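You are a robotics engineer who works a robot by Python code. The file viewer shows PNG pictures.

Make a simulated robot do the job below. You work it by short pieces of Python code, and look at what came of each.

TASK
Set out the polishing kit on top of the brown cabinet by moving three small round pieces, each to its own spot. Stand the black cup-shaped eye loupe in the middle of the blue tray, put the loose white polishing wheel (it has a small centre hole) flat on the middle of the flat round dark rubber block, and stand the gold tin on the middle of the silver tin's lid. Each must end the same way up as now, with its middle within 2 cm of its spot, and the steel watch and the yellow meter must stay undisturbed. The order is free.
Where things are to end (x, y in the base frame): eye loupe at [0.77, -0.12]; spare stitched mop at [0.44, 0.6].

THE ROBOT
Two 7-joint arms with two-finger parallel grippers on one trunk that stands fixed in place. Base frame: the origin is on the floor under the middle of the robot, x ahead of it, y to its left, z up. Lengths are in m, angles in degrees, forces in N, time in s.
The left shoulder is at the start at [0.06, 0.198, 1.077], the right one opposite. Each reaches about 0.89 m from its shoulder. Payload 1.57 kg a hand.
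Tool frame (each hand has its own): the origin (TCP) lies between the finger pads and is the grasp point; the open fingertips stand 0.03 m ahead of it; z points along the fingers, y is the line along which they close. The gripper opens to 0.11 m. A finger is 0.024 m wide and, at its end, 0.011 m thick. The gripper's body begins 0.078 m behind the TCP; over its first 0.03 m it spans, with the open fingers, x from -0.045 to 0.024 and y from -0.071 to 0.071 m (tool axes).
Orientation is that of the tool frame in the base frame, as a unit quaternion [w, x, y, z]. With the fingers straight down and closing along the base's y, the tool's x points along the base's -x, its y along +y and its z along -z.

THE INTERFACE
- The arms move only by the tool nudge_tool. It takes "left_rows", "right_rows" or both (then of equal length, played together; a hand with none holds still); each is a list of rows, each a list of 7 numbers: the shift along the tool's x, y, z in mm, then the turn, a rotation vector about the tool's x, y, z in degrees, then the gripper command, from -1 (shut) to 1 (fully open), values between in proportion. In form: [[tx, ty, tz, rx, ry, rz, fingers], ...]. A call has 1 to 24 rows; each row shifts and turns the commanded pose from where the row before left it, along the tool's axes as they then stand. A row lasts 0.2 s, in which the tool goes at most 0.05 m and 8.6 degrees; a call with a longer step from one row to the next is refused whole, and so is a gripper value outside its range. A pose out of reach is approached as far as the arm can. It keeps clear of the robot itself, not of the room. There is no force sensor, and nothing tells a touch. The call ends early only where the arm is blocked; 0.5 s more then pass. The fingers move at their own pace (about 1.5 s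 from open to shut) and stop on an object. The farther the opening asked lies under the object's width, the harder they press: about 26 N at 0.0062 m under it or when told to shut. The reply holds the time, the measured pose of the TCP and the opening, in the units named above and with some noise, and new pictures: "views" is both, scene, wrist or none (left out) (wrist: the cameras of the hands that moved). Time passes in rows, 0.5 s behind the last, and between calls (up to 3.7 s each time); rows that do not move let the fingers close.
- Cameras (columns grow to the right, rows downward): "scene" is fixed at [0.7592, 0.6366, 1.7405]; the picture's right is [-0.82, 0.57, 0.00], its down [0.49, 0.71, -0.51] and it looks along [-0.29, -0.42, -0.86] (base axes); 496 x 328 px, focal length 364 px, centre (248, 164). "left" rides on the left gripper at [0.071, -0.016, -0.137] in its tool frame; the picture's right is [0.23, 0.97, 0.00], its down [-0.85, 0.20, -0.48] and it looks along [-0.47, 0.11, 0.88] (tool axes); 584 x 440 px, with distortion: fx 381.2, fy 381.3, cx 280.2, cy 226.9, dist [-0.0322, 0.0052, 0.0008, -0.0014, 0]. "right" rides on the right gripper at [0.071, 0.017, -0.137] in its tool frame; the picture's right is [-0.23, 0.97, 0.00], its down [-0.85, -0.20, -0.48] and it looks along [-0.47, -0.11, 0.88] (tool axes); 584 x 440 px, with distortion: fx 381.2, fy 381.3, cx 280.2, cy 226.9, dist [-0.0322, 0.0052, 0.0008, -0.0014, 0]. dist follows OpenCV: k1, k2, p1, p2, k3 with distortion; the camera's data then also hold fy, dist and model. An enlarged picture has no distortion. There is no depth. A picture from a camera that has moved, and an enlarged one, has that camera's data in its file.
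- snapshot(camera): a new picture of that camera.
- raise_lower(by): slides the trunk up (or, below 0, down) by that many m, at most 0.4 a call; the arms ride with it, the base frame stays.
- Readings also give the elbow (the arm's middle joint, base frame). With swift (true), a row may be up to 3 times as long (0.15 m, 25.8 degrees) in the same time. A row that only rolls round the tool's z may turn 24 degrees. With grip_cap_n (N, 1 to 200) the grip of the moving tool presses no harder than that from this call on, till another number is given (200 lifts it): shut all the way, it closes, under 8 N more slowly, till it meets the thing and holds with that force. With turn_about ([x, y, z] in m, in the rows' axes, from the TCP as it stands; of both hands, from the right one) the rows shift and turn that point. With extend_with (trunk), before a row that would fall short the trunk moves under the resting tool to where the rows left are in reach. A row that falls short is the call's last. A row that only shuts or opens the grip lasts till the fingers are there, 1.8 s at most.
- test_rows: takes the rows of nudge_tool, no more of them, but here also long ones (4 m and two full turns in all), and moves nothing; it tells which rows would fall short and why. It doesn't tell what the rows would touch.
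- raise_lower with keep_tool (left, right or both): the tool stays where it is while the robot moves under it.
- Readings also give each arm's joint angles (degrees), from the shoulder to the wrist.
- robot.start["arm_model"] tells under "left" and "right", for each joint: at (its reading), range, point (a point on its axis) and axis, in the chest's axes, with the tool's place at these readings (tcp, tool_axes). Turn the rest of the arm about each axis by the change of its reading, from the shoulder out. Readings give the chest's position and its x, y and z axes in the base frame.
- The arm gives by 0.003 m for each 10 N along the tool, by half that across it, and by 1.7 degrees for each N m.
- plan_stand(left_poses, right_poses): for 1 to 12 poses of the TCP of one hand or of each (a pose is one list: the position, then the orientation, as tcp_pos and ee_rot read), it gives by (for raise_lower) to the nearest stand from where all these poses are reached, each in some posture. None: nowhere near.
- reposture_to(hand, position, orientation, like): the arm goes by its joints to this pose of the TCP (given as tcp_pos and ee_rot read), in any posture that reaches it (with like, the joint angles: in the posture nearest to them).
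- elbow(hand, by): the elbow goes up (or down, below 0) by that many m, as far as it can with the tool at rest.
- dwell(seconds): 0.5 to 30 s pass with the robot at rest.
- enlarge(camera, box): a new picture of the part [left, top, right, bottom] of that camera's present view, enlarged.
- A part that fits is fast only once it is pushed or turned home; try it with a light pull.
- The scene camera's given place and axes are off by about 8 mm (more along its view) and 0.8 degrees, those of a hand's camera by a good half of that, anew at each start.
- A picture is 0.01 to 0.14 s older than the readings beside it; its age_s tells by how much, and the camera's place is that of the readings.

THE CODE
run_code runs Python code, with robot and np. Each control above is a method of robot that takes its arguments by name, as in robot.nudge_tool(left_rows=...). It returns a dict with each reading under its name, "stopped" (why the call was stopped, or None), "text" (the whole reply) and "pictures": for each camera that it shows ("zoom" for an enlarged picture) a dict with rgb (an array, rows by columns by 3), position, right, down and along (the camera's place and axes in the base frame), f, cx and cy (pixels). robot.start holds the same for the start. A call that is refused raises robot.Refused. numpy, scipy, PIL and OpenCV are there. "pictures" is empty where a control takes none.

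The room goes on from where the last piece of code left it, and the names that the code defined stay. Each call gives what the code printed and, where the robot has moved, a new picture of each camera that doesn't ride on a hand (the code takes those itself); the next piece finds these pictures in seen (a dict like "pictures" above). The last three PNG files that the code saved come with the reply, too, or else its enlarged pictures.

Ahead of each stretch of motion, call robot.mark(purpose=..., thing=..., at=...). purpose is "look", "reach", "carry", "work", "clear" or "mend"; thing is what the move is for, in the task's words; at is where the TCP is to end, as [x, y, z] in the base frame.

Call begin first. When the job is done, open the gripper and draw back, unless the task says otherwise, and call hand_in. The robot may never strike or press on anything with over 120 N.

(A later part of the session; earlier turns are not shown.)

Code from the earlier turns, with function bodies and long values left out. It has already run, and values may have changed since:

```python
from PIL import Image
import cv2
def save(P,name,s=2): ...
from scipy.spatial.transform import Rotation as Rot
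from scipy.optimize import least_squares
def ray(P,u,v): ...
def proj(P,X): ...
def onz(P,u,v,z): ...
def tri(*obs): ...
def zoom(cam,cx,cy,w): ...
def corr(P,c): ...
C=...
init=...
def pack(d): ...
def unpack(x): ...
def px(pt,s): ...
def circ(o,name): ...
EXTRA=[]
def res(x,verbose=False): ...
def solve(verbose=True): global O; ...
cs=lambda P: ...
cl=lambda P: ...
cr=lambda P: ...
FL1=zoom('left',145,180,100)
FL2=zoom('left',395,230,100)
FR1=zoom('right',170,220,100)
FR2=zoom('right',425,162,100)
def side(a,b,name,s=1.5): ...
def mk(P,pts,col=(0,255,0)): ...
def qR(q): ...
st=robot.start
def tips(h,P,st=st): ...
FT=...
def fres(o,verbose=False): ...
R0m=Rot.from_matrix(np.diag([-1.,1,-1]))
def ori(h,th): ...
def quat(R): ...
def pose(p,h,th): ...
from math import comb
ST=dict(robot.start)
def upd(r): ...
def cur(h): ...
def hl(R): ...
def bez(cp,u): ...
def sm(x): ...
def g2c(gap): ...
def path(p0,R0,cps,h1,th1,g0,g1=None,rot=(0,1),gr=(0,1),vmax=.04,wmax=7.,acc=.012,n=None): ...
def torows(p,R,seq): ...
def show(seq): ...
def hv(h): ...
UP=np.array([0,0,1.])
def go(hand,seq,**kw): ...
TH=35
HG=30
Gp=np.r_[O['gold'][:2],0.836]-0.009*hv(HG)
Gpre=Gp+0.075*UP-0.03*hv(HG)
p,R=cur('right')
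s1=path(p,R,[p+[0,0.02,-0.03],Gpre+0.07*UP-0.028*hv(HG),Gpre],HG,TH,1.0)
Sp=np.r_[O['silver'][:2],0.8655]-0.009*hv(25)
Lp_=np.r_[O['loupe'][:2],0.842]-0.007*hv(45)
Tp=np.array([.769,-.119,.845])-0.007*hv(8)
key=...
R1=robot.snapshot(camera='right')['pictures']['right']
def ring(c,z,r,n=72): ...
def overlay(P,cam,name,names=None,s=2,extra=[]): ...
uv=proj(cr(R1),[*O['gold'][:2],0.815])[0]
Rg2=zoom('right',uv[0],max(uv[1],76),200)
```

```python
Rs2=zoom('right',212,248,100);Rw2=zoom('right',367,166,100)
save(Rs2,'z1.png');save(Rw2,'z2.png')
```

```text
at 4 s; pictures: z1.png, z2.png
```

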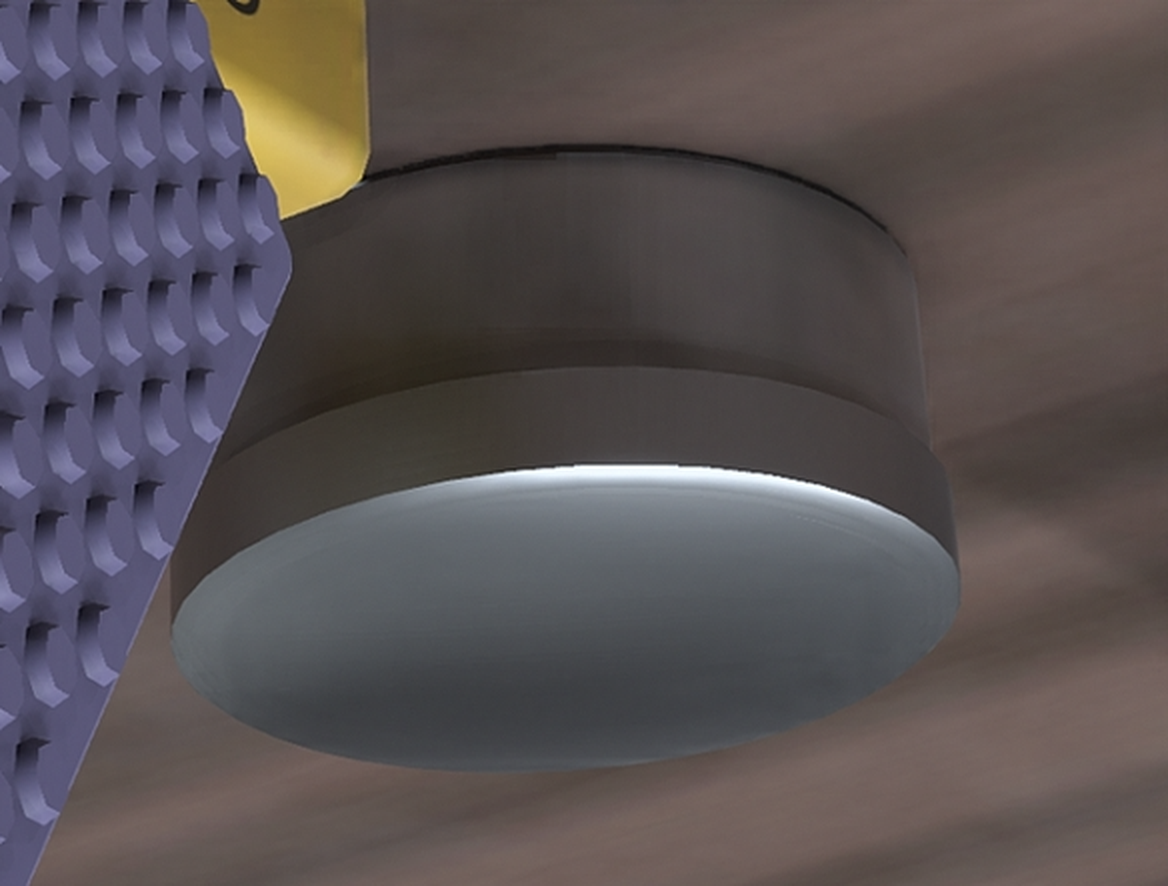

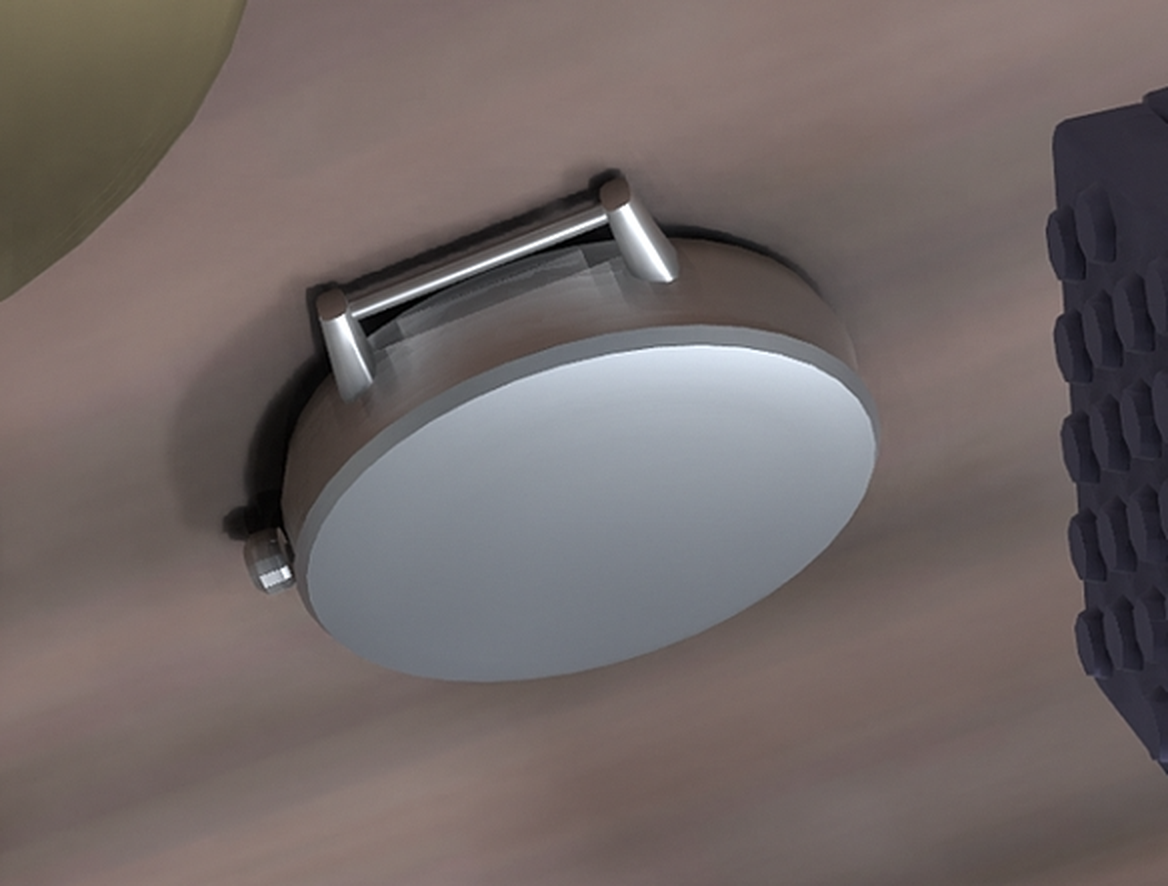

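```python
C['gold_top'].append(('r',Rg2,2,[(650,309),(260,575),(925,505),(545,774)]))
C['gold_bot'].append(('r',Rg2,2,[(595,97),(260,330)]))
C['silver_top'].append(('r',Rs2,2,[(630,464),(171,636),(961,590),(520,771)]))
C['silver_bot'].append(('r',Rs2,2,[(600,152),(800,184)]))
C['watch_top'].append(('r',Rw2,2,[(700,345),(307,585),(876,445),(490,682)]))
solve(True)
```

```text
loupe_top s [ 0.1 -0.1 -0.1  0. ]
loupe_top l [ 0.2  0.1 -0.  -0.2]
loupe_bot s [0.3]
loupe_bot l [-0.2 -0.1]
wheel_top s [ 0.3  0.3  0.1 -0.1]
wheel_top l [-0.2 -0.2 -0.1 -0.2]
block_top s [-0.1 -0.2 -0.2 -0.2]
block_top l [ 0.1  0.1 -0.1 -0.1]
block_bot s [0.3 0.3]
block_bot l [0.3]
gold_top s [ 0.1 -0.  -0.1  0.1]
gold_top r [0.1 0.  0.2 0.3]
gold_top r [-0.1 -0.2 -0.2 -0.1]
gold_bot s [-0.2]
gold_bot r [0.4 0.1]
gold_bot r [-0.3 -0. ]
silver_top s [-0.2 -0.   0.3  0.3]
silver_top r [-0.2 -0.3 -0.1]
silver_top r [ 0.4 -0.2 -0.4  0.4]
silver_bot s [-0.4  0.2]
silver_bot r [-0.2  0.3]
silver_bot r [0. 0.]
watch_top s [ 0.1 -0.1  0.3  0.2]
watch_top r [ 0.1 -0.2  0.  -0.1]
watch_top r [-0.1  0.3 -0.5 -0. ]
pivot s [-0.1  0.  -0. ]
pivot s [ 0.  0. -0.]
pivot r [ 0.1 -0.1  0. ]
mc1 s [-0.1  0.1 -0.1]
mc1 r [ 0.1 -0.1  0.1]
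mc2 s [-0.1  0.1 -0.1]
mc2 r [ 0.1 -0.1  0.1]
tray_t s [-0.2  0.1 -0. ]
tray_t r [-0.  -0.4  0.1]
tray_b s [ 0.2  0.3 -0.3]
tray_b r [ 0. -0.  0.]
hole s [-0.1  0.2 -0. ]
hole l [ 0.  -0.1  0. ]
tile l [-0.9  0.1 -0.4]
tile r [ 0.9 -0.1  0.2]
edge s 0.5
edge s -0.4
edge s -0.0
edge s 0.5
edge l -0.2
edge l 0.1
edge l 0.2
edge r 0.0
edge r -0.8
tray centre [ 0.7701 -0.1203  0.8163]
zt 0.8008 +- 0.0007
loupe [0.3635 0.1805 0.8336 0.021  0.0145] +- [0.0007 0.0007 0.0012 0.0002 0.0005]
wheel [0.3081 0.2697 0.8151 0.0362] +- [0.0008 0.0006 0.0013 0.0002]
block [0.4361 0.6022 0.8083 0.0352] +- [0.0009 0.001  0.0011 0.0002]
gold [0.5089 0.1126 0.8316 0.0342 0.0322] +- [0.0007 0.0006 0.0007 0.0002 0.0003]
silver [0.7136 0.1052 0.8312 0.0346 0.0324] +- [0.0009 0.0008 0.0007 0.0002 0.0004]
watch [0.5657 0.2114 0.8109 0.0205] +- [0.0008 0.0007 0.0005 0.0002]
pivot [0.6437 0.0439 0.8241] +- [0.0009 0.0008 0.0011]
mc1 [0.6195 0.0297 0.8248] +- [0.0009 0.0008 0.0012]
mc2 [0.6934 0.0332 0.8251] +- [0.001  0.0009 0.0012]
tray_t [ 0.6543 -0.0959  0.8163] +- [0.001  0.0009 0.0013]
tray_b [ 0.6542 -0.0961  0.801 ] +- [0.001  0.0009 0.0009]
hole [0.3081 0.2696 0.8151] +- [0.0008 0.0007 0.0013]
tile [ 0.6516 -0.3866  0.    ] +- [0.0036 0.0037 0.001 ]
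edge [0.7861 0.3595] +- [0.0021 0.0011]
s [-0.6929 -0.5271 -0.0133 -0.0049 -0.0033 -0.0029] +- [0.1803 0.1963 0.0916 0.0037 0.0034 0.002 ]
l [-0.1825 -0.0311  0.1667  0.0037 -0.005  -0.0043] +- [0.1792 0.1355 0.1255 0.0005 0.0009 0.0011]
r [-0.376  -0.2172 -0.0768 -0.0024  0.0007  0.0018] +- [0.1096 0.149  0.1053 0.0005 0.0007 0.0009]
fing [0.0115 0.0006 0.029 ] +- [0.0002 0.0004 0.001 ]
cost 17.138424469010403
at 4 s; pictures: none, as the robot has not moved
```

```python
Gp=np.r_[O['gold'][:2],0.8365]-0.009*hv(HG)
p,R=cur('right')
s2=path(p,R,[p+(Gp-p)*0.4,Gp+0.025*UP-0.006*hv(HG),Gp],HG,TH,1.0,g2c(0.092),vmax=.025,acc=.008,gr=(0,.6))
s2+=[(Gp,ori(HG,TH),g2c(0.092)),(Gp,ori(HG,TH),-1)]
show(s2)
robot.mark(purpose='reach',thing='gold tin',at=list(map(float,Gp)))
r=go('right',s2,grip_cap_n=16)
R2=robot.snapshot(camera='right')['pictures']['right'];overlay(R2,'r','z1.png')
save(zoom('scene',222,148,100),'z2.png')
```

```text
[0.4742 0.0941 0.9069] [29.8 34.8] 0.98
[0.478  0.096  0.8977] [29.8 34.9] 0.91
[0.4844 0.0994 0.8828] [29.9 34.9] 0.79
[0.4913 0.1029 0.8668] [29.9 34.9] 0.67
[0.4962 0.1055 0.854 ] [30. 35.] 0.67
[0.4991 0.1071 0.8446] [30. 35.] 0.67
[0.5006 0.1079 0.8387] [30. 35.] 0.67
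[0.5011 0.1081 0.8365] [30. 35.] 0.67
[0.5011 0.1081 0.8365] [30. 35.] 0.67
[0.5011 0.1081 0.8365] [30. 35.] -1
stopped None t 7.0 pos [0.5021 0.1066 0.8377] err mm [ 1.  -1.5  1.2] h,lean [30.53 35.23] rot err [ 0.15 -0.18  0.53] gap 0.0682 
 joints [-70.7, 57.3, -42.0, 117.0, -58.6, -13.2, 75.2] elbow [0.1731, -0.0116, 1.2969] chest [0.002, 0.0011, 1.0771]
at 7 s; pictures: scene, z1.png, z2.png
```

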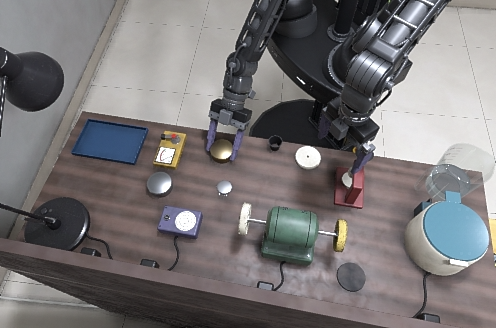

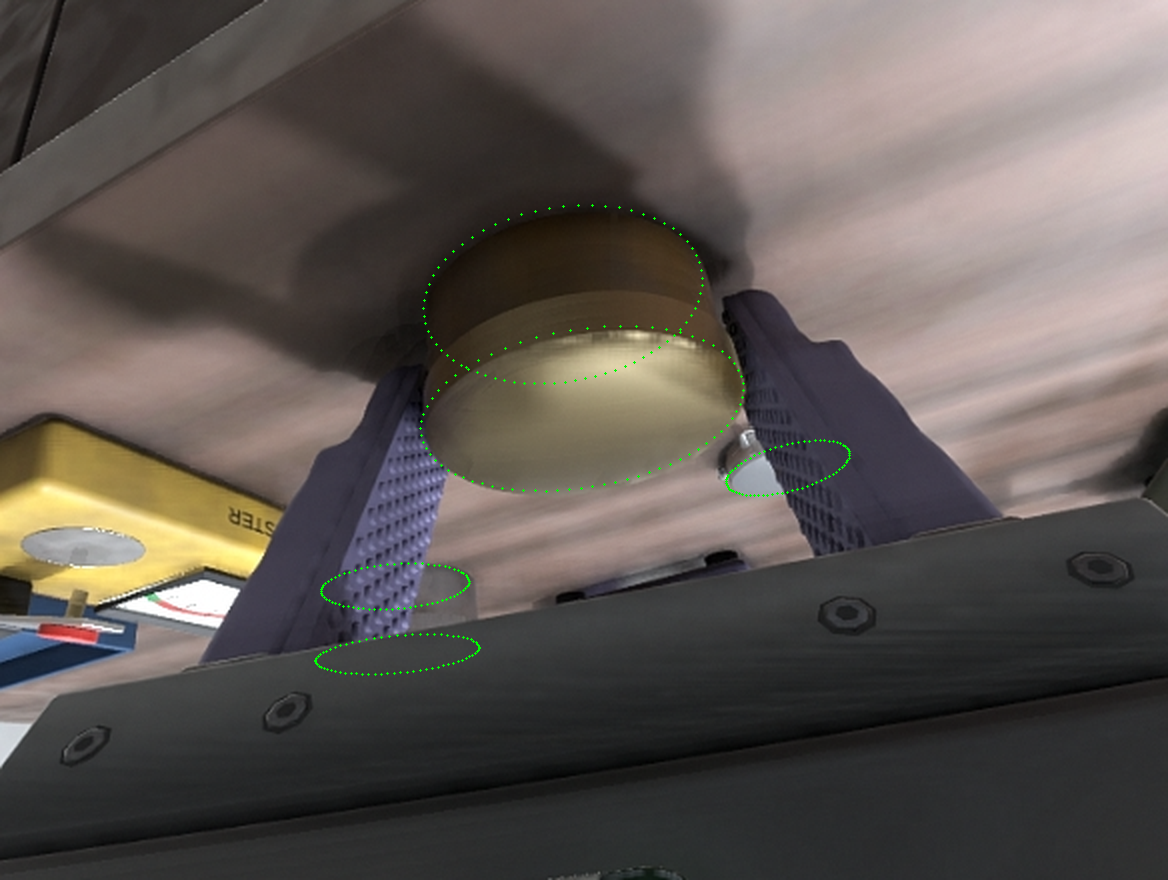

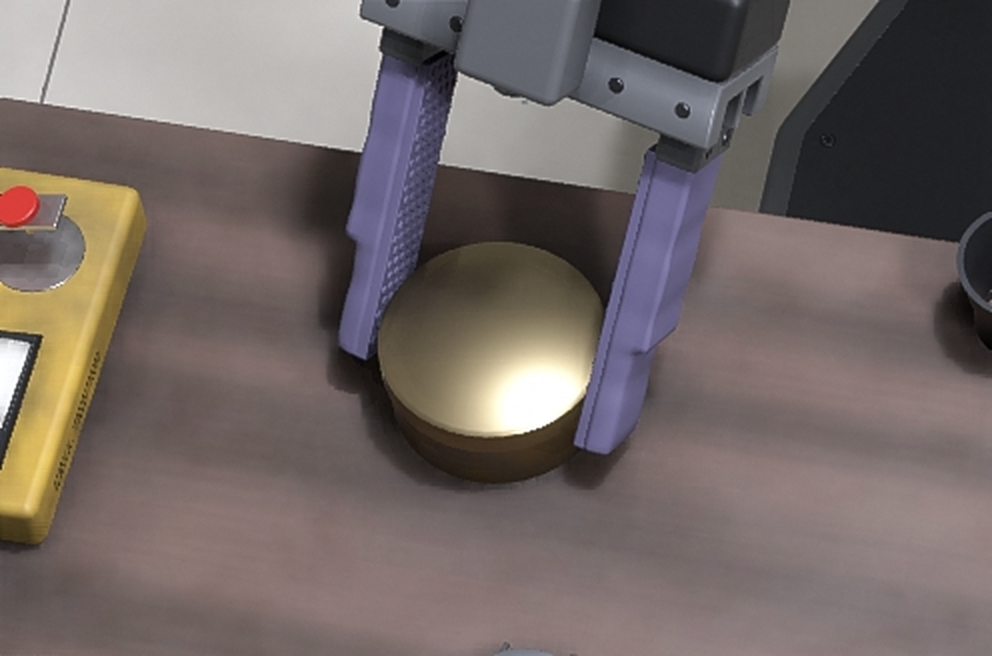

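```python
p,R=cur('right');pg=p.copy();hg,tg=hl(R)
HS=26
Sp=np.r_[O['silver'][:2],pg[2]+0.0308]-0.009*hv(HS)
Sh=Sp+0.016*UP
s3=path(p,R,[p+0.085*UP,Sh+0.05*UP-0.02*hv(0),Sh],HS,tg,-1,vmax=.035,acc=.008,rot=(.15,.85));show(s3)
t=robot.test_rows(right_rows=torows(p,R,s3))['text'];print(t)
if 'every row' in t:
    robot.mark(purpose='carry',thing='gold tin',at=list(map(float,Sp)))
    r=go('right',s3)
    R3=robot.snapshot(camera='right')['pictures']['right']
    p,R=cur('right');c=p+0.009*hv(HS)
    overlay(R3,'r','z1.png',['silver_top','silver_bot'],extra=[(c,p[2]-0.0367,.0322),(c,p[2]-0.0367+.0308,.0342)])
    save(zoom('scene',160,176,100),'z2.png')
```

```text
[0.5023 0.1066 0.8424] [30.5 35.2] -1.0
[0.5047 0.1065 0.8544] [30.5 35.2] -1.0
[0.5141 0.1063 0.872 ] [30.5 35.2] -1.0
[0.5347 0.1057 0.8903] [30.2 35.2] -1.0
[0.5654 0.1048 0.9045] [29.3 35.2] -1.0
[0.5986 0.1039 0.9121] [28.  35.2] -1.0
[0.629  0.1031 0.9141] [26.9 35.2] -1.0
[0.6548 0.1024 0.9122] [26.2 35.2] -1.0
[0.6755 0.1019 0.9074] [26.  35.2] -1.0
[0.6907 0.1015 0.9006] [26.  35.2] -1.0
[0.7001 0.1013 0.8931] [26.  35.2] -1.0
[0.7044 0.1013 0.8871] [26.  35.2] -1.0
[0.7056 0.1013 0.8845] [26.  35.2] -1.0
every row is in reach
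stopped None t 10.0 pos [0.7053 0.101  0.8854] err mm [-0.3 -0.3  0.9] h,lean [25.76 34.95] rot err [-0.23  0.2  -0.24] gap 0.0682 
 joints [-17.3, 61.8, 10.6, 69.3, -50.6, 29.2, 29.4] elbow [0.3327, -0.1531, 1.2134] chest [0.0015, 0.0011, 1.0759]
at 10 s; pictures: scene, z1.png, z2.png
```

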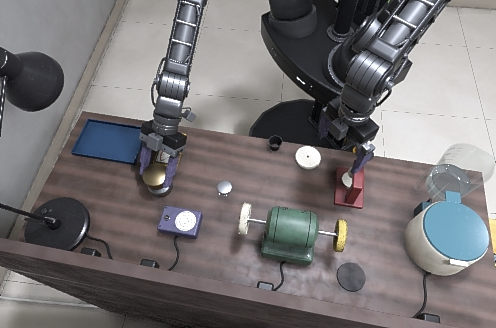

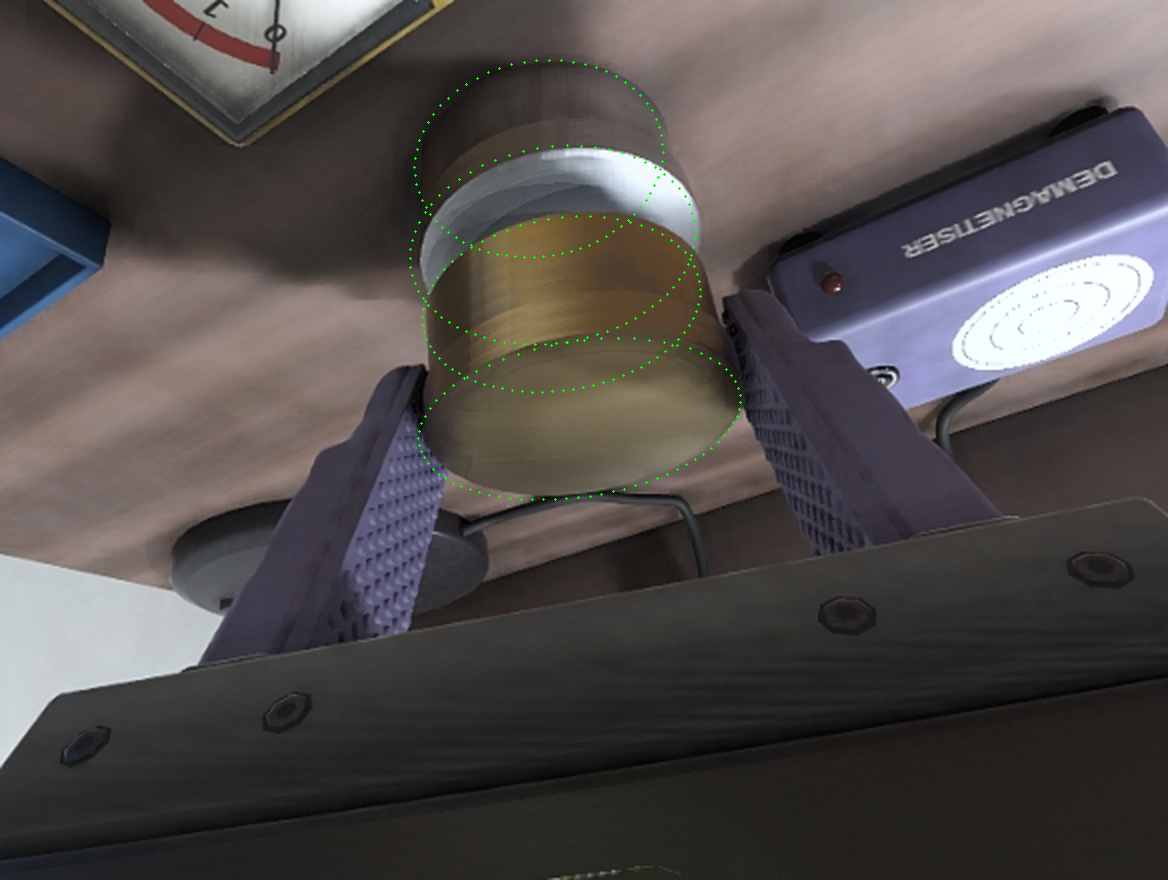

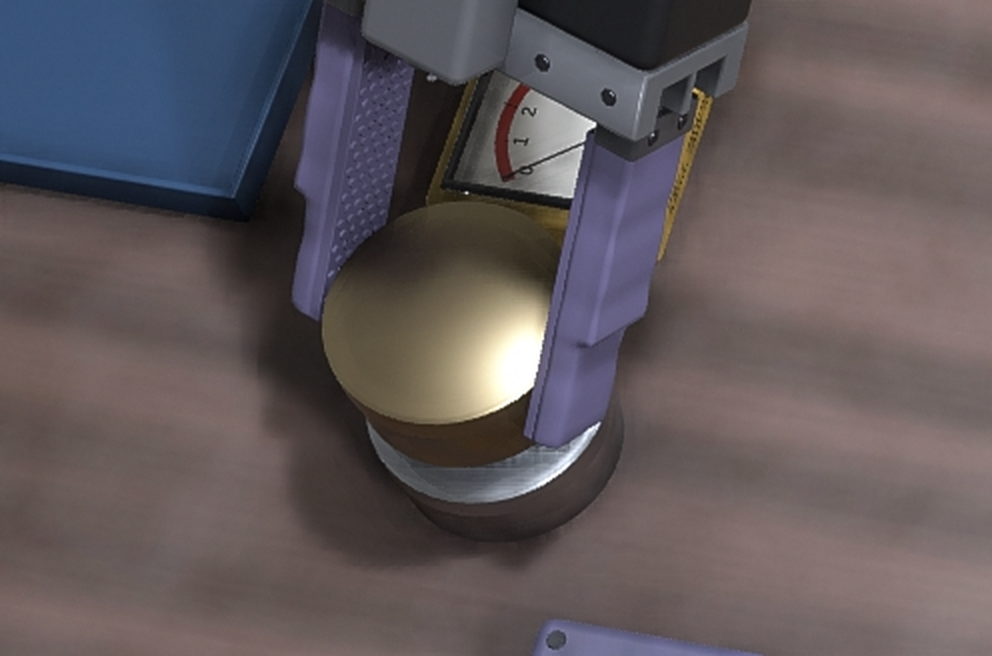

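```python
p,R=cur('right')
Sp2=np.r_[Sp[:2],0.8680]+0.001*hv(HS+90)
s4=path(p,R,[Sp2],HS,tg,-1,vmax=.006,acc=.003);show(s4)
robot.mark(purpose='carry',thing='gold tin',at=list(map(float,Sp2)))
r=go('right',s4)
R4=robot.snapshot(camera='right')['pictures']['right']
p,R=cur('right');c=p+0.009*hv(HS)
overlay(R4,'r','z1.png',['silver_top','silver_bot'],extra=[(c,p[2]-0.0367,.0322),(c,p[2]-0.0367+.0308,.0342)])
if r['stopped'] is None and np.linalg.norm(p-Sp2)<0.003:
    B=p+0.065*UP-0.045*hv(15)
    s5=[(p,R,g2c(0.094))]+path(p,R,[p+0.035*UP-0.008*hv(HS),B],HS,tg,g2c(0.094),vmax=.03,acc=.01)
    robot.mark(purpose='clear',thing='gold tin',at=list(map(float,B)))
    r=go('right',s5)
    R5=robot.snapshot(camera='right')['pictures']['right']
    overlay(R5,'r','z2.png',['silver_top','silver_bot'],extra=[(O['silver'][:2],.8312+.0308,.0342)])
    save(zoom('scene',160,176,100),'z3.png')
```

```text
[0.7053 0.1011 0.884 ] [25.8 35. ] -1.0
[0.7052 0.1014 0.8802] [25.8 35. ] -1.0
[0.7052 0.1017 0.875 ] [25.9 35.1] -1.0
[0.7052 0.102  0.8712] [26.  35.2] -1.0
[0.7051 0.1021 0.8688] [26.  35.2] -1.0
[0.7051 0.1022 0.868 ] [26.  35.2] -1.0
stopped None t 11.4 pos [0.7051 0.1017 0.8698] err mm [-0.  -0.5  1.8] h,lean [25.63 35.26] rot err [ 0.11  0.02 -0.37] gap 0.0682 
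 joints [-17.6, 63.1, 9.3, 69.5, -51.3, 26.9, 30.7] elbow [0.3384, -0.1473, 1.2087] chest [0.0012, 0.001, 1.076]
stopped None t 14.1 pos [0.662  0.0904 0.9326] err mm [ 0.4  0.3 -2.2] h,lean [26.22 35.28] rot err [ 0.05 -0.03  0.22] gap 0.0946 
 joints [-19.8, 49.4, 8.8, 83.6, -50.6, 27.6, 33.8] elbow [0.3019, -0.1728, 1.2745] chest [0.0013, 0.0011, 1.0759]
at 14 s; pictures: scene, z1.png, z2.png, z3.png
```

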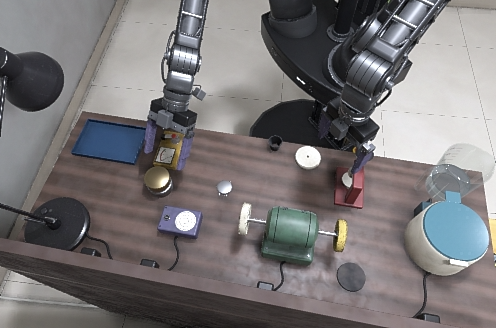

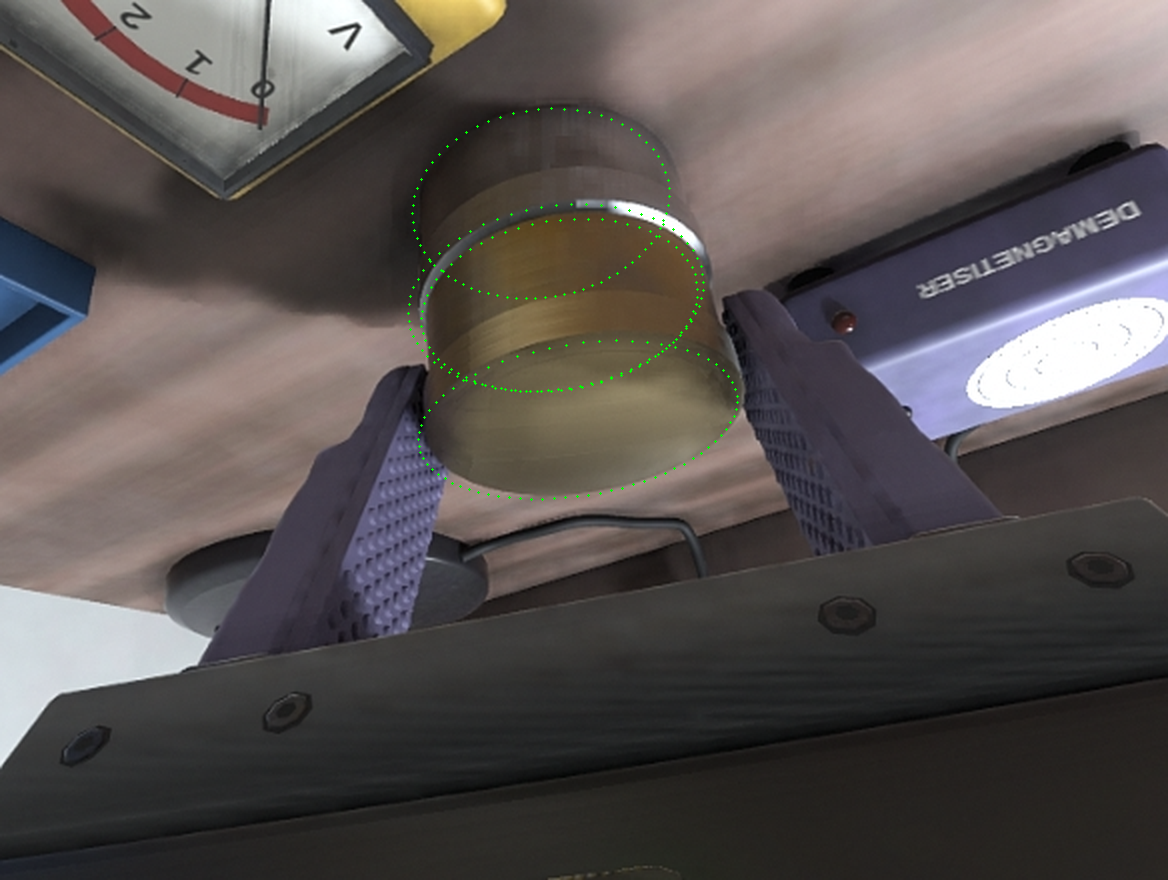

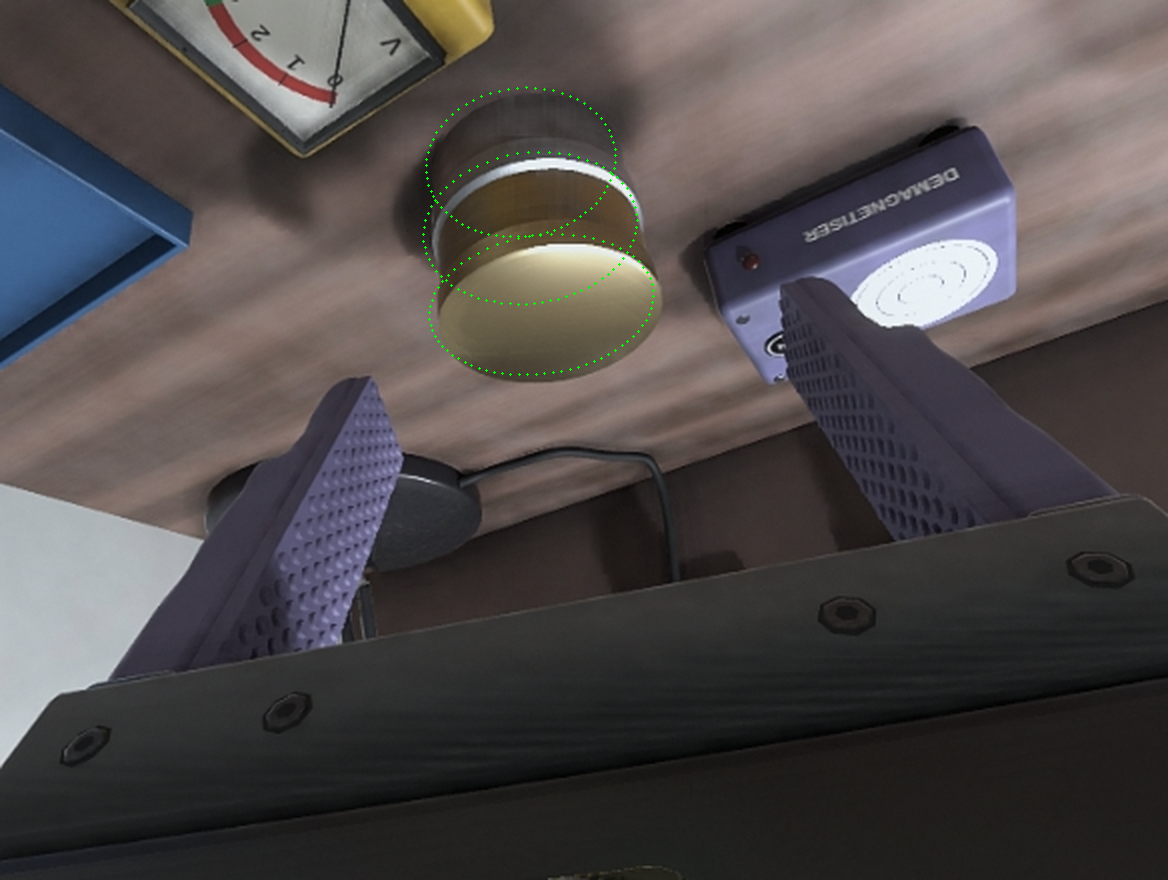

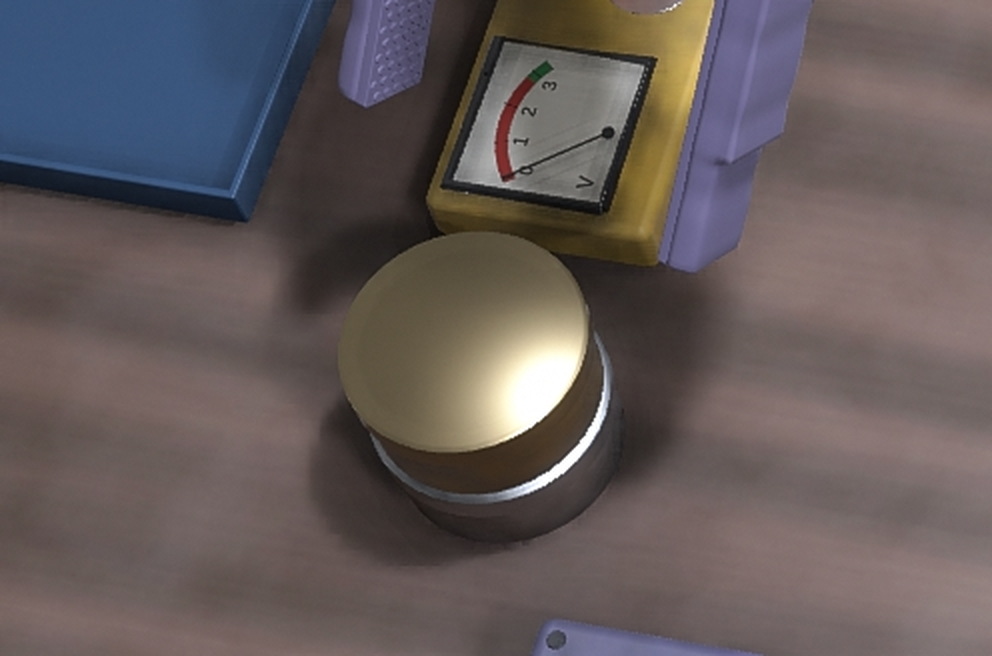

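```python
HL=35;TL=30
Lg=np.r_[O['loupe'][:2],0.8405]-0.004*hv(HL)
Lpre=Lg+0.055*UP-0.006*hv(HL)
p,R=cur('right')
s6=path(p,R,[p+[-0.08,0,0.025],Lpre+[0.03,-0.01,0.055],Lpre],HL,TL,g2c(0.094),g2c(0.07),vmax=.042,acc=.012,gr=(.1,.7));show(s6)
Tp=np.array([.770,-.120,.8435])-0.004*hv(8)
t=robot.test_rows(right_rows=torows(p,R,s6+[(Lg,ori(HL,TL),0),(Lg+.08*UP,ori(HL,TL),0),(Tp+.07*UP,ori(8,TL),0),(Tp,ori(8,TL),0)]))['text'];print(t)
if 'every row' in t:
    robot.mark(purpose='reach',thing='eye loupe',at=list(map(float,Lg)))
    r=go('right',s6)
    R6=robot.snapshot(camera='right')['pictures']['right'];overlay(R6,'r','z1.png',['loupe_top','loupe_bot','wheel_top'])
    uv=proj(cr(R6),[*O['loupe'][:2],0.819])[0];print(uv)
    Rl=zoom('right',uv[0],max(uv[1],62),160);save(Rl,'z2.png')
```

```text
[0.6558 0.0905 0.9344] [26.2 35.3] 0.71
[0.639  0.092  0.9383] [26.3 35.2] 0.71
[0.6114 0.0964 0.9426] [26.8 34.9] 0.67
[0.5742 0.1047 0.9457] [27.8 34.3] 0.58
[0.5355 0.1151 0.9463] [29.2 33.5] 0.5
[0.4971 0.1266 0.9446] [30.8 32.5] 0.41
[0.4592 0.1388 0.9405] [32.3 31.6] 0.32
[0.425  0.1503 0.9338] [33.6 30.9] 0.27
[0.3976 0.1598 0.9255] [34.4 30.4] 0.27
[0.3773 0.167  0.916 ] [34.8 30.1] 0.27
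[0.364  0.1717 0.9064] [35. 30.] 0.27
[0.3573 0.1741 0.8988] [35. 30.] 0.27
[0.3553 0.1748 0.8955] [35. 30.] 0.27
every row is in reach
stopped None t 17.0 pos [0.3534 0.1747 0.8924] err mm [-1.9 -0.1 -3.1] h,lean [34.94 30.24] rot err [ 0.1  -0.22 -0.06] gap 0.0696 
 joints [-58.1, 35.9, -1.5, 125.5, -74.5, 21.0, 88.7] elbow [0.1717, -0.1088, 1.3539] chest [0.0009, -0.0006, 1.0765]
[274.4024 111.1519]
at 17 s; pictures: scene, z1.png, z2.png
```

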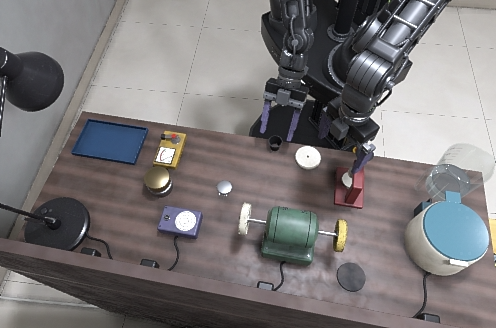

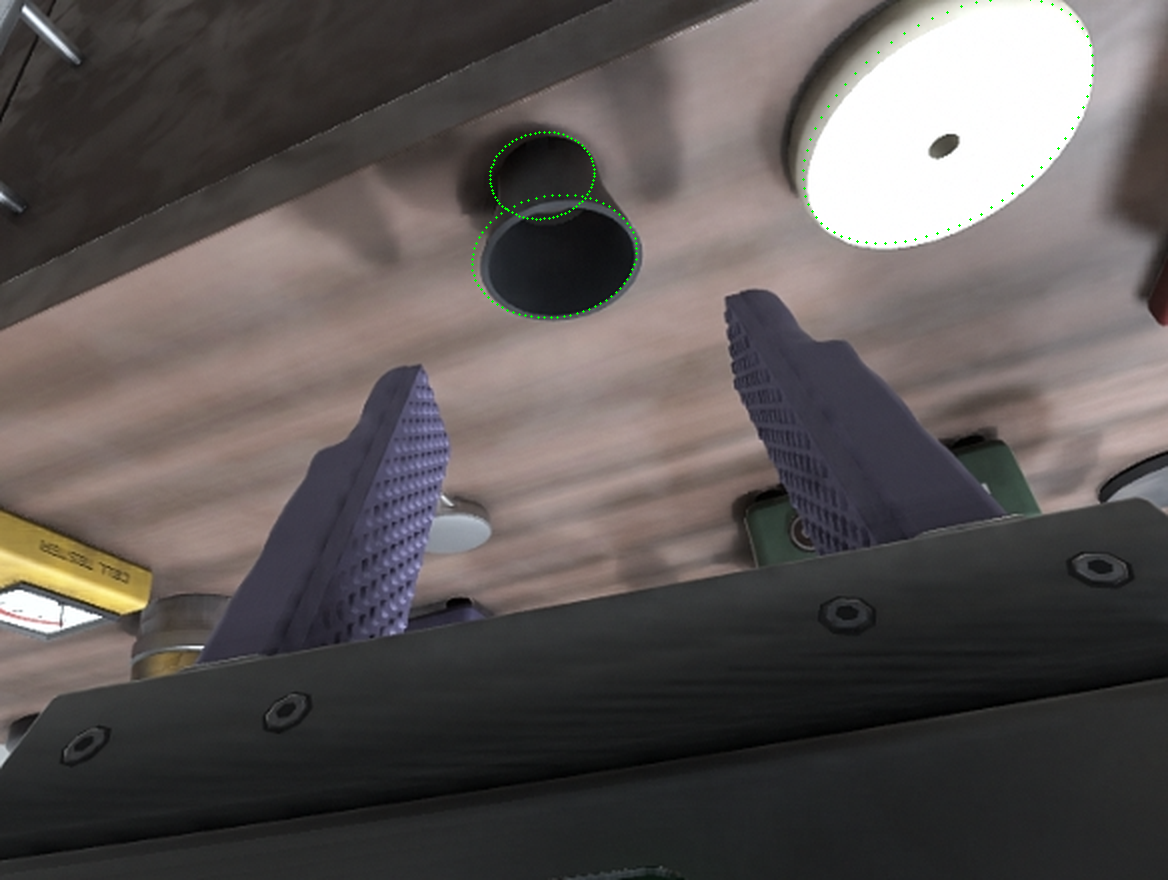

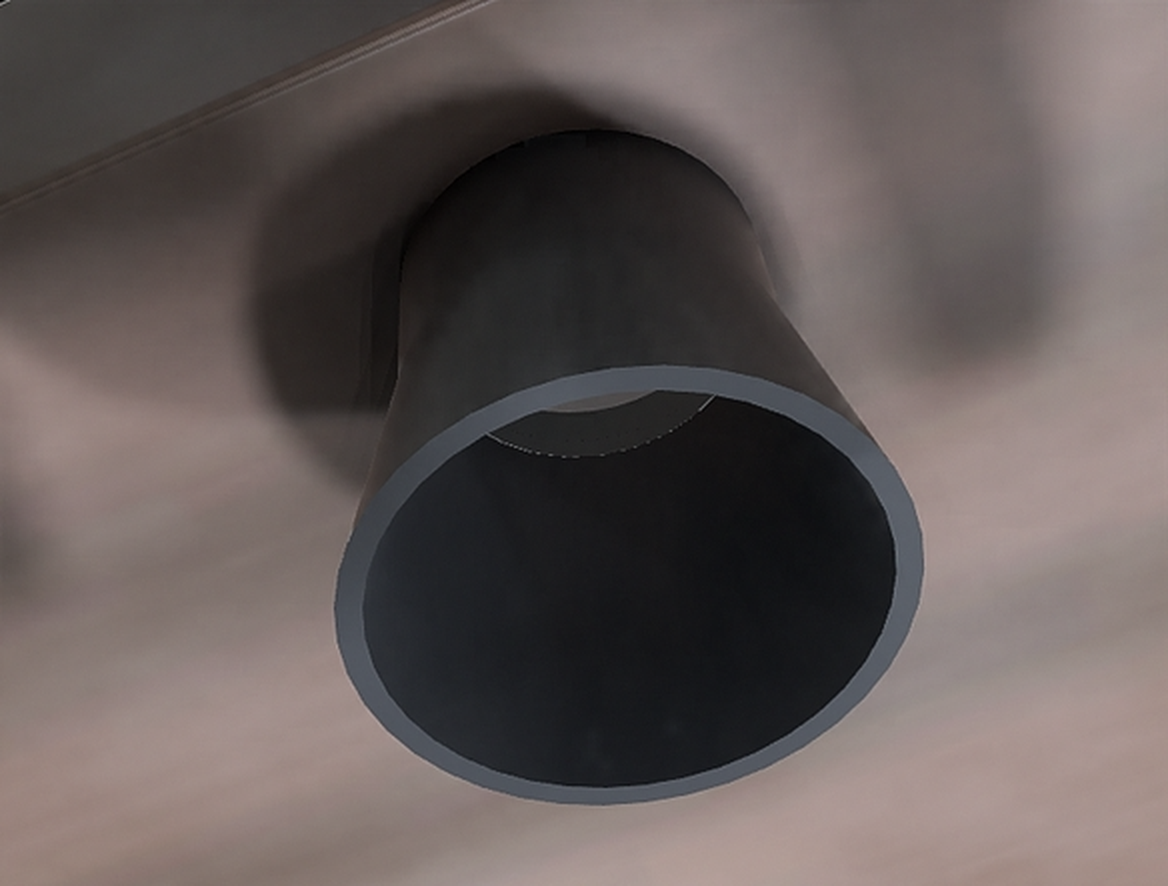

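```python
def fitc(Q,pts,s,z,r=None):
    X=np.array([onz(Q,*px(p,s),z)[:2] for p in pts])
    f=lambda v:np.linalg.norm(X-v[:2],axis=1)-(v[2] if r is None else r)
    v=least_squares(f,[*X.mean(0),0.03] if r is None else X.mean(0)).x;return v,np.round(f(v)*1000,2)
pts=[(660,365),(335,605),(923,560),(600,805)]
for z in (.832,.8336,.835):print(z,fitc(cr(Rl),pts,2,z))
lc=fitc(cr(Rl),pts,2,.8336)[0][:2]
Lg=np.r_[lc,0.8405]-0.004*hv(HL);print(Lg)
p,R=cur('right')
s7=path(p,R,[Lg+0.02*UP,Lg],HL,TL,g2c(0.07),g2c(0.062),vmax=.02,acc=.007,gr=(0,.5))
s7+=[(Lg,ori(HL,TL),g2c(0.062)),(Lg,ori(HL,TL),-1)];show(s7)
if np.linalg.norm(lc-O['loupe'][:2])<0.004:
    robot.mark(purpose='reach',thing='eye loupe',at=list(map(float,Lg)))
    r=go('right',s7,grip_cap_n=10)
    R7=robot.snapshot(camera='right')['pictures']['right'];overlay(R7,'r','z1.png',[],extra=[(lc,.8336,.0208),(lc,.801,.0145)])
    Rl2=zoom('right',290,185,180);save(Rl2,'z2.png')
    save(zoom('scene',277,135,82),'z3.png')
```

```text
0.832 (array([0.3657, 0.1837, 0.0211]), array([ 0.05, -0.04, -0.04,  0.04]))
0.8336 (array([0.3643, 0.1829, 0.0209]), array([ 0.05, -0.04, -0.04,  0.04]))
0.835 (array([0.3631, 0.1822, 0.0207]), array([ 0.05, -0.04, -0.04,  0.04]))
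[0.3611 0.1806 0.8405]
[0.3541 0.1752 0.8894] [34.9 30.2] 0.26
[0.356  0.1767 0.881 ] [35.  30.2] 0.21
[0.3585 0.1786 0.8678] [35.  30.1] 0.13
[0.3601 0.1799 0.8561] [35.  30.1] 0.13
[0.3608 0.1804 0.8476] [35. 30.] 0.13
[0.361  0.1806 0.8424] [35. 30.] 0.13
[0.3611 0.1806 0.8405] [35. 30.] 0.13
[0.3611 0.1806 0.8405] [35. 30.] 0.13
[0.3611 0.1806 0.8405] [35. 30.] -1
stopped None t 20.8 pos [0.3611 0.1806 0.8424] err mm [0.  0.  1.9] h,lean [34.93 30.  ] rot err [-0.07 -0.05 -0.07] gap 0.0409 
 joints [-62.6, 45.3, -8.4, 123.5, -92.3, 15.3, 108.8] elbow [0.175, -0.0661, 1.3306] chest [0.001, -0.0005, 1.0765]
at 21 s; pictures: scene, z1.png, z2.png, z3.png
```

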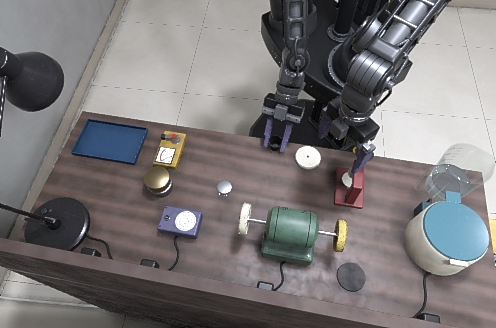

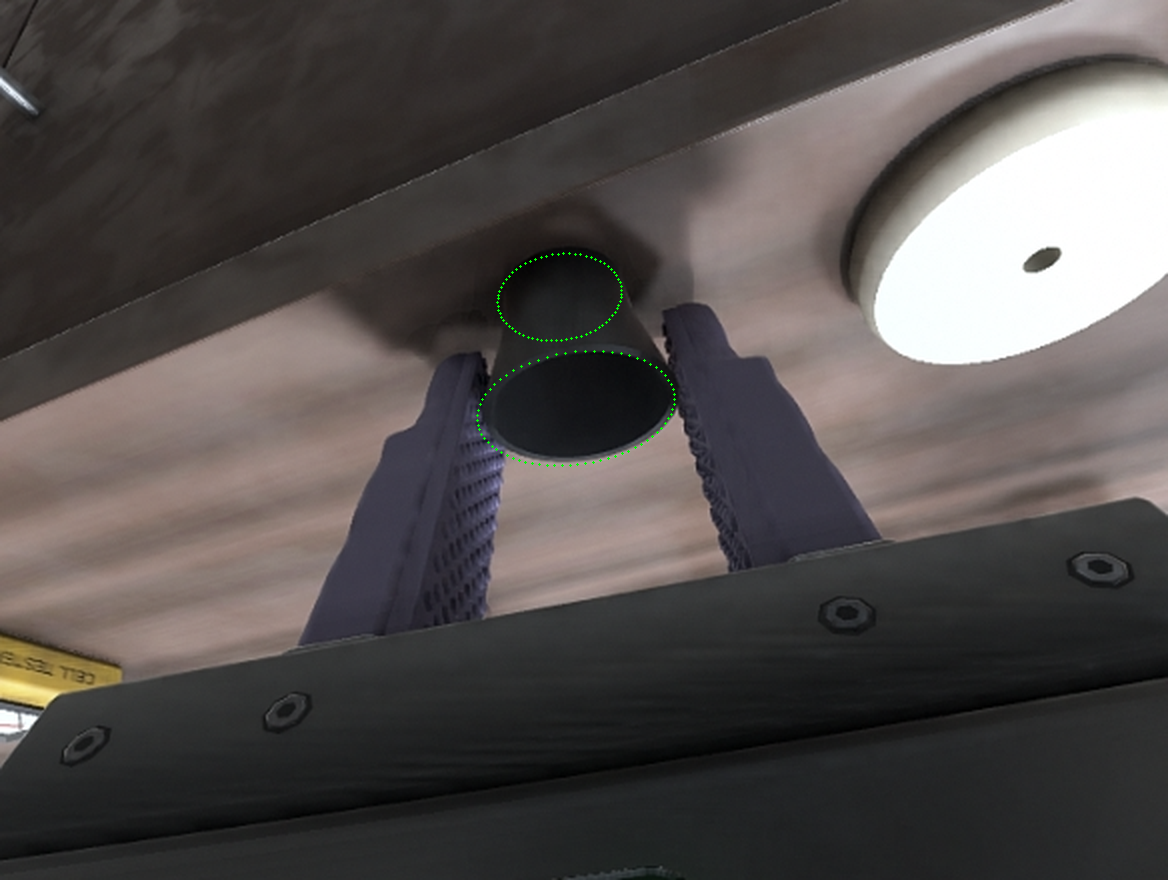

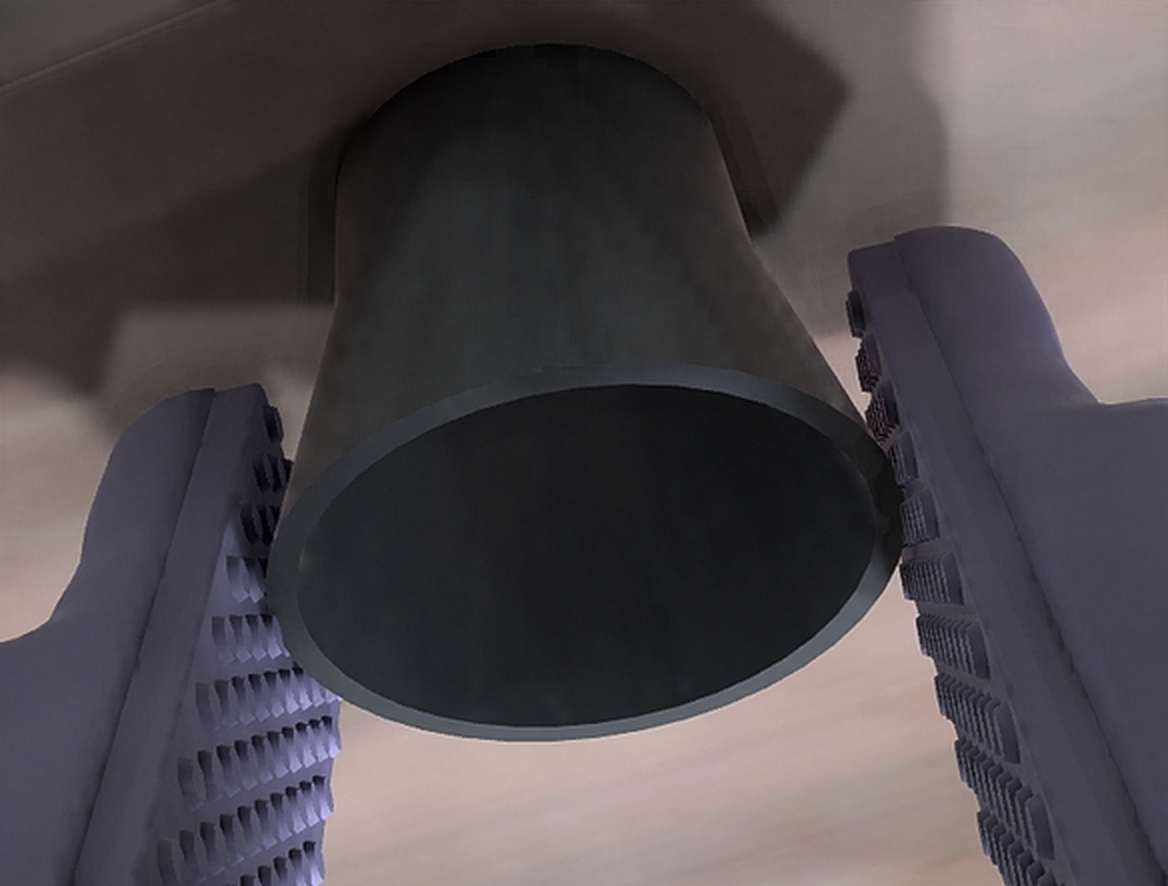

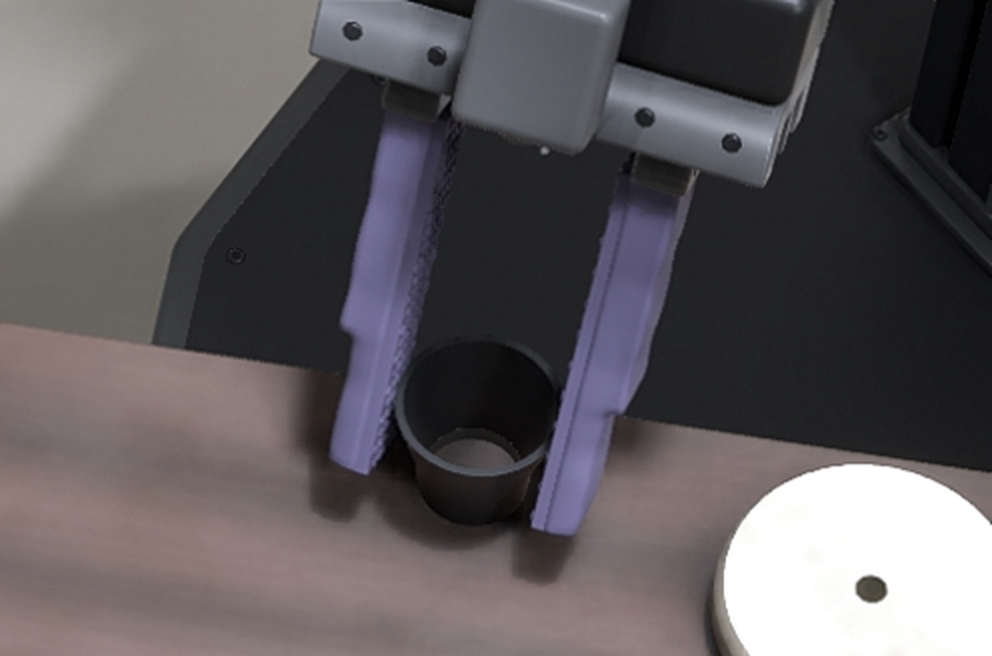

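```python
p,R=cur('right');pl=p.copy();hl0,tl0=hl(R)
HT=8
Tp=np.array([.770,-.120,pl[2]+0.003])-0.0035*hv(HT)
Th=Tp+0.018*UP
s8=path(p,R,[p+0.10*UP,p+(Th-p)*0.5+[0,-0.01,0.10],Th+0.085*UP-0.015*hv(-37),Th],HT,tl0,-1,vmax=.042,acc=.009,rot=(.1,.9));show(s8)
t=robot.test_rows(right_rows=torows(p,R,s8))['text'];print(t,len(s8))
if 'every row' in t and len(s8)<=24:
    robot.mark(purpose='carry',thing='eye loupe',at=list(map(float,Tp)))
    r=go('right',s8)
    R8=robot.snapshot(camera='right')['pictures']['right'];save(R8,'z1.png')
    Rl3=zoom('right',290,185,180);save(Rl3,'z2.png')
    Zt2=zoom('scene',110,142,90);save(Zt2,'z3.png')
```

```text
[0.3613 0.1804 0.8477] [34.9 30. ] -1.0
[0.364  0.1783 0.861 ] [34.9 30. ] -1.0
[0.3739 0.1706 0.8793] [34.9 30. ] -1.0
[0.3935 0.1553 0.8972] [34.8 30. ] -1.0
[0.4219 0.1334 0.9122] [33.9 30. ] -1.0
[0.4533 0.1094 0.9225] [31.9 30. ] -1.0
[0.4854 0.0851 0.9294] [29.1 30. ] -1.0
[0.5178 0.0607 0.9339] [25.8 30. ] -1.0
[0.5505 0.0363 0.9363] [22.2 30. ] -1.0
[0.5833 0.0119 0.9368] [18.6 30. ] -1.0
[ 0.6162 -0.0123  0.9356] [15.2 30. ] -1.0
[ 0.649  -0.0363  0.9322] [12.2 30. ] -1.0
[ 0.6803 -0.0589  0.9265] [ 9.9 30. ] -1.0
[ 0.7071 -0.0782  0.9188] [ 8.6 30. ] -1.0
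[ 0.7292 -0.0939  0.9092] [ 8. 30.] -1.0
[ 0.7462 -0.106   0.898 ] [ 8. 30.] -1.0
[ 0.7576 -0.1141  0.8858] [ 8. 30.] -1.0
[ 0.7636 -0.1184  0.8745] [ 8. 30.] -1.0
[ 0.766  -0.1201  0.8667] [ 8. 30.] -1.0
[ 0.7665 -0.1205  0.8634] [ 8. 30.] -1.0
every row is in reach 20
stopped None t 25.1 pos [ 0.769  -0.1192  0.862 ] err mm [ 2.5  1.3 -1.4] h,lean [ 8.21 30.  ] rot err [0.06 0.01 0.21] gap 0.0001 
 joints [-1.8, 60.4, 6.9, 61.3, -39.5, 34.5, 18.5] elbow [0.3448, -0.2263, 1.1963] chest [0.0007, 0.0007, 1.0768]
at 26 s; pictures: scene, z1.png, z2.png, z3.png
```

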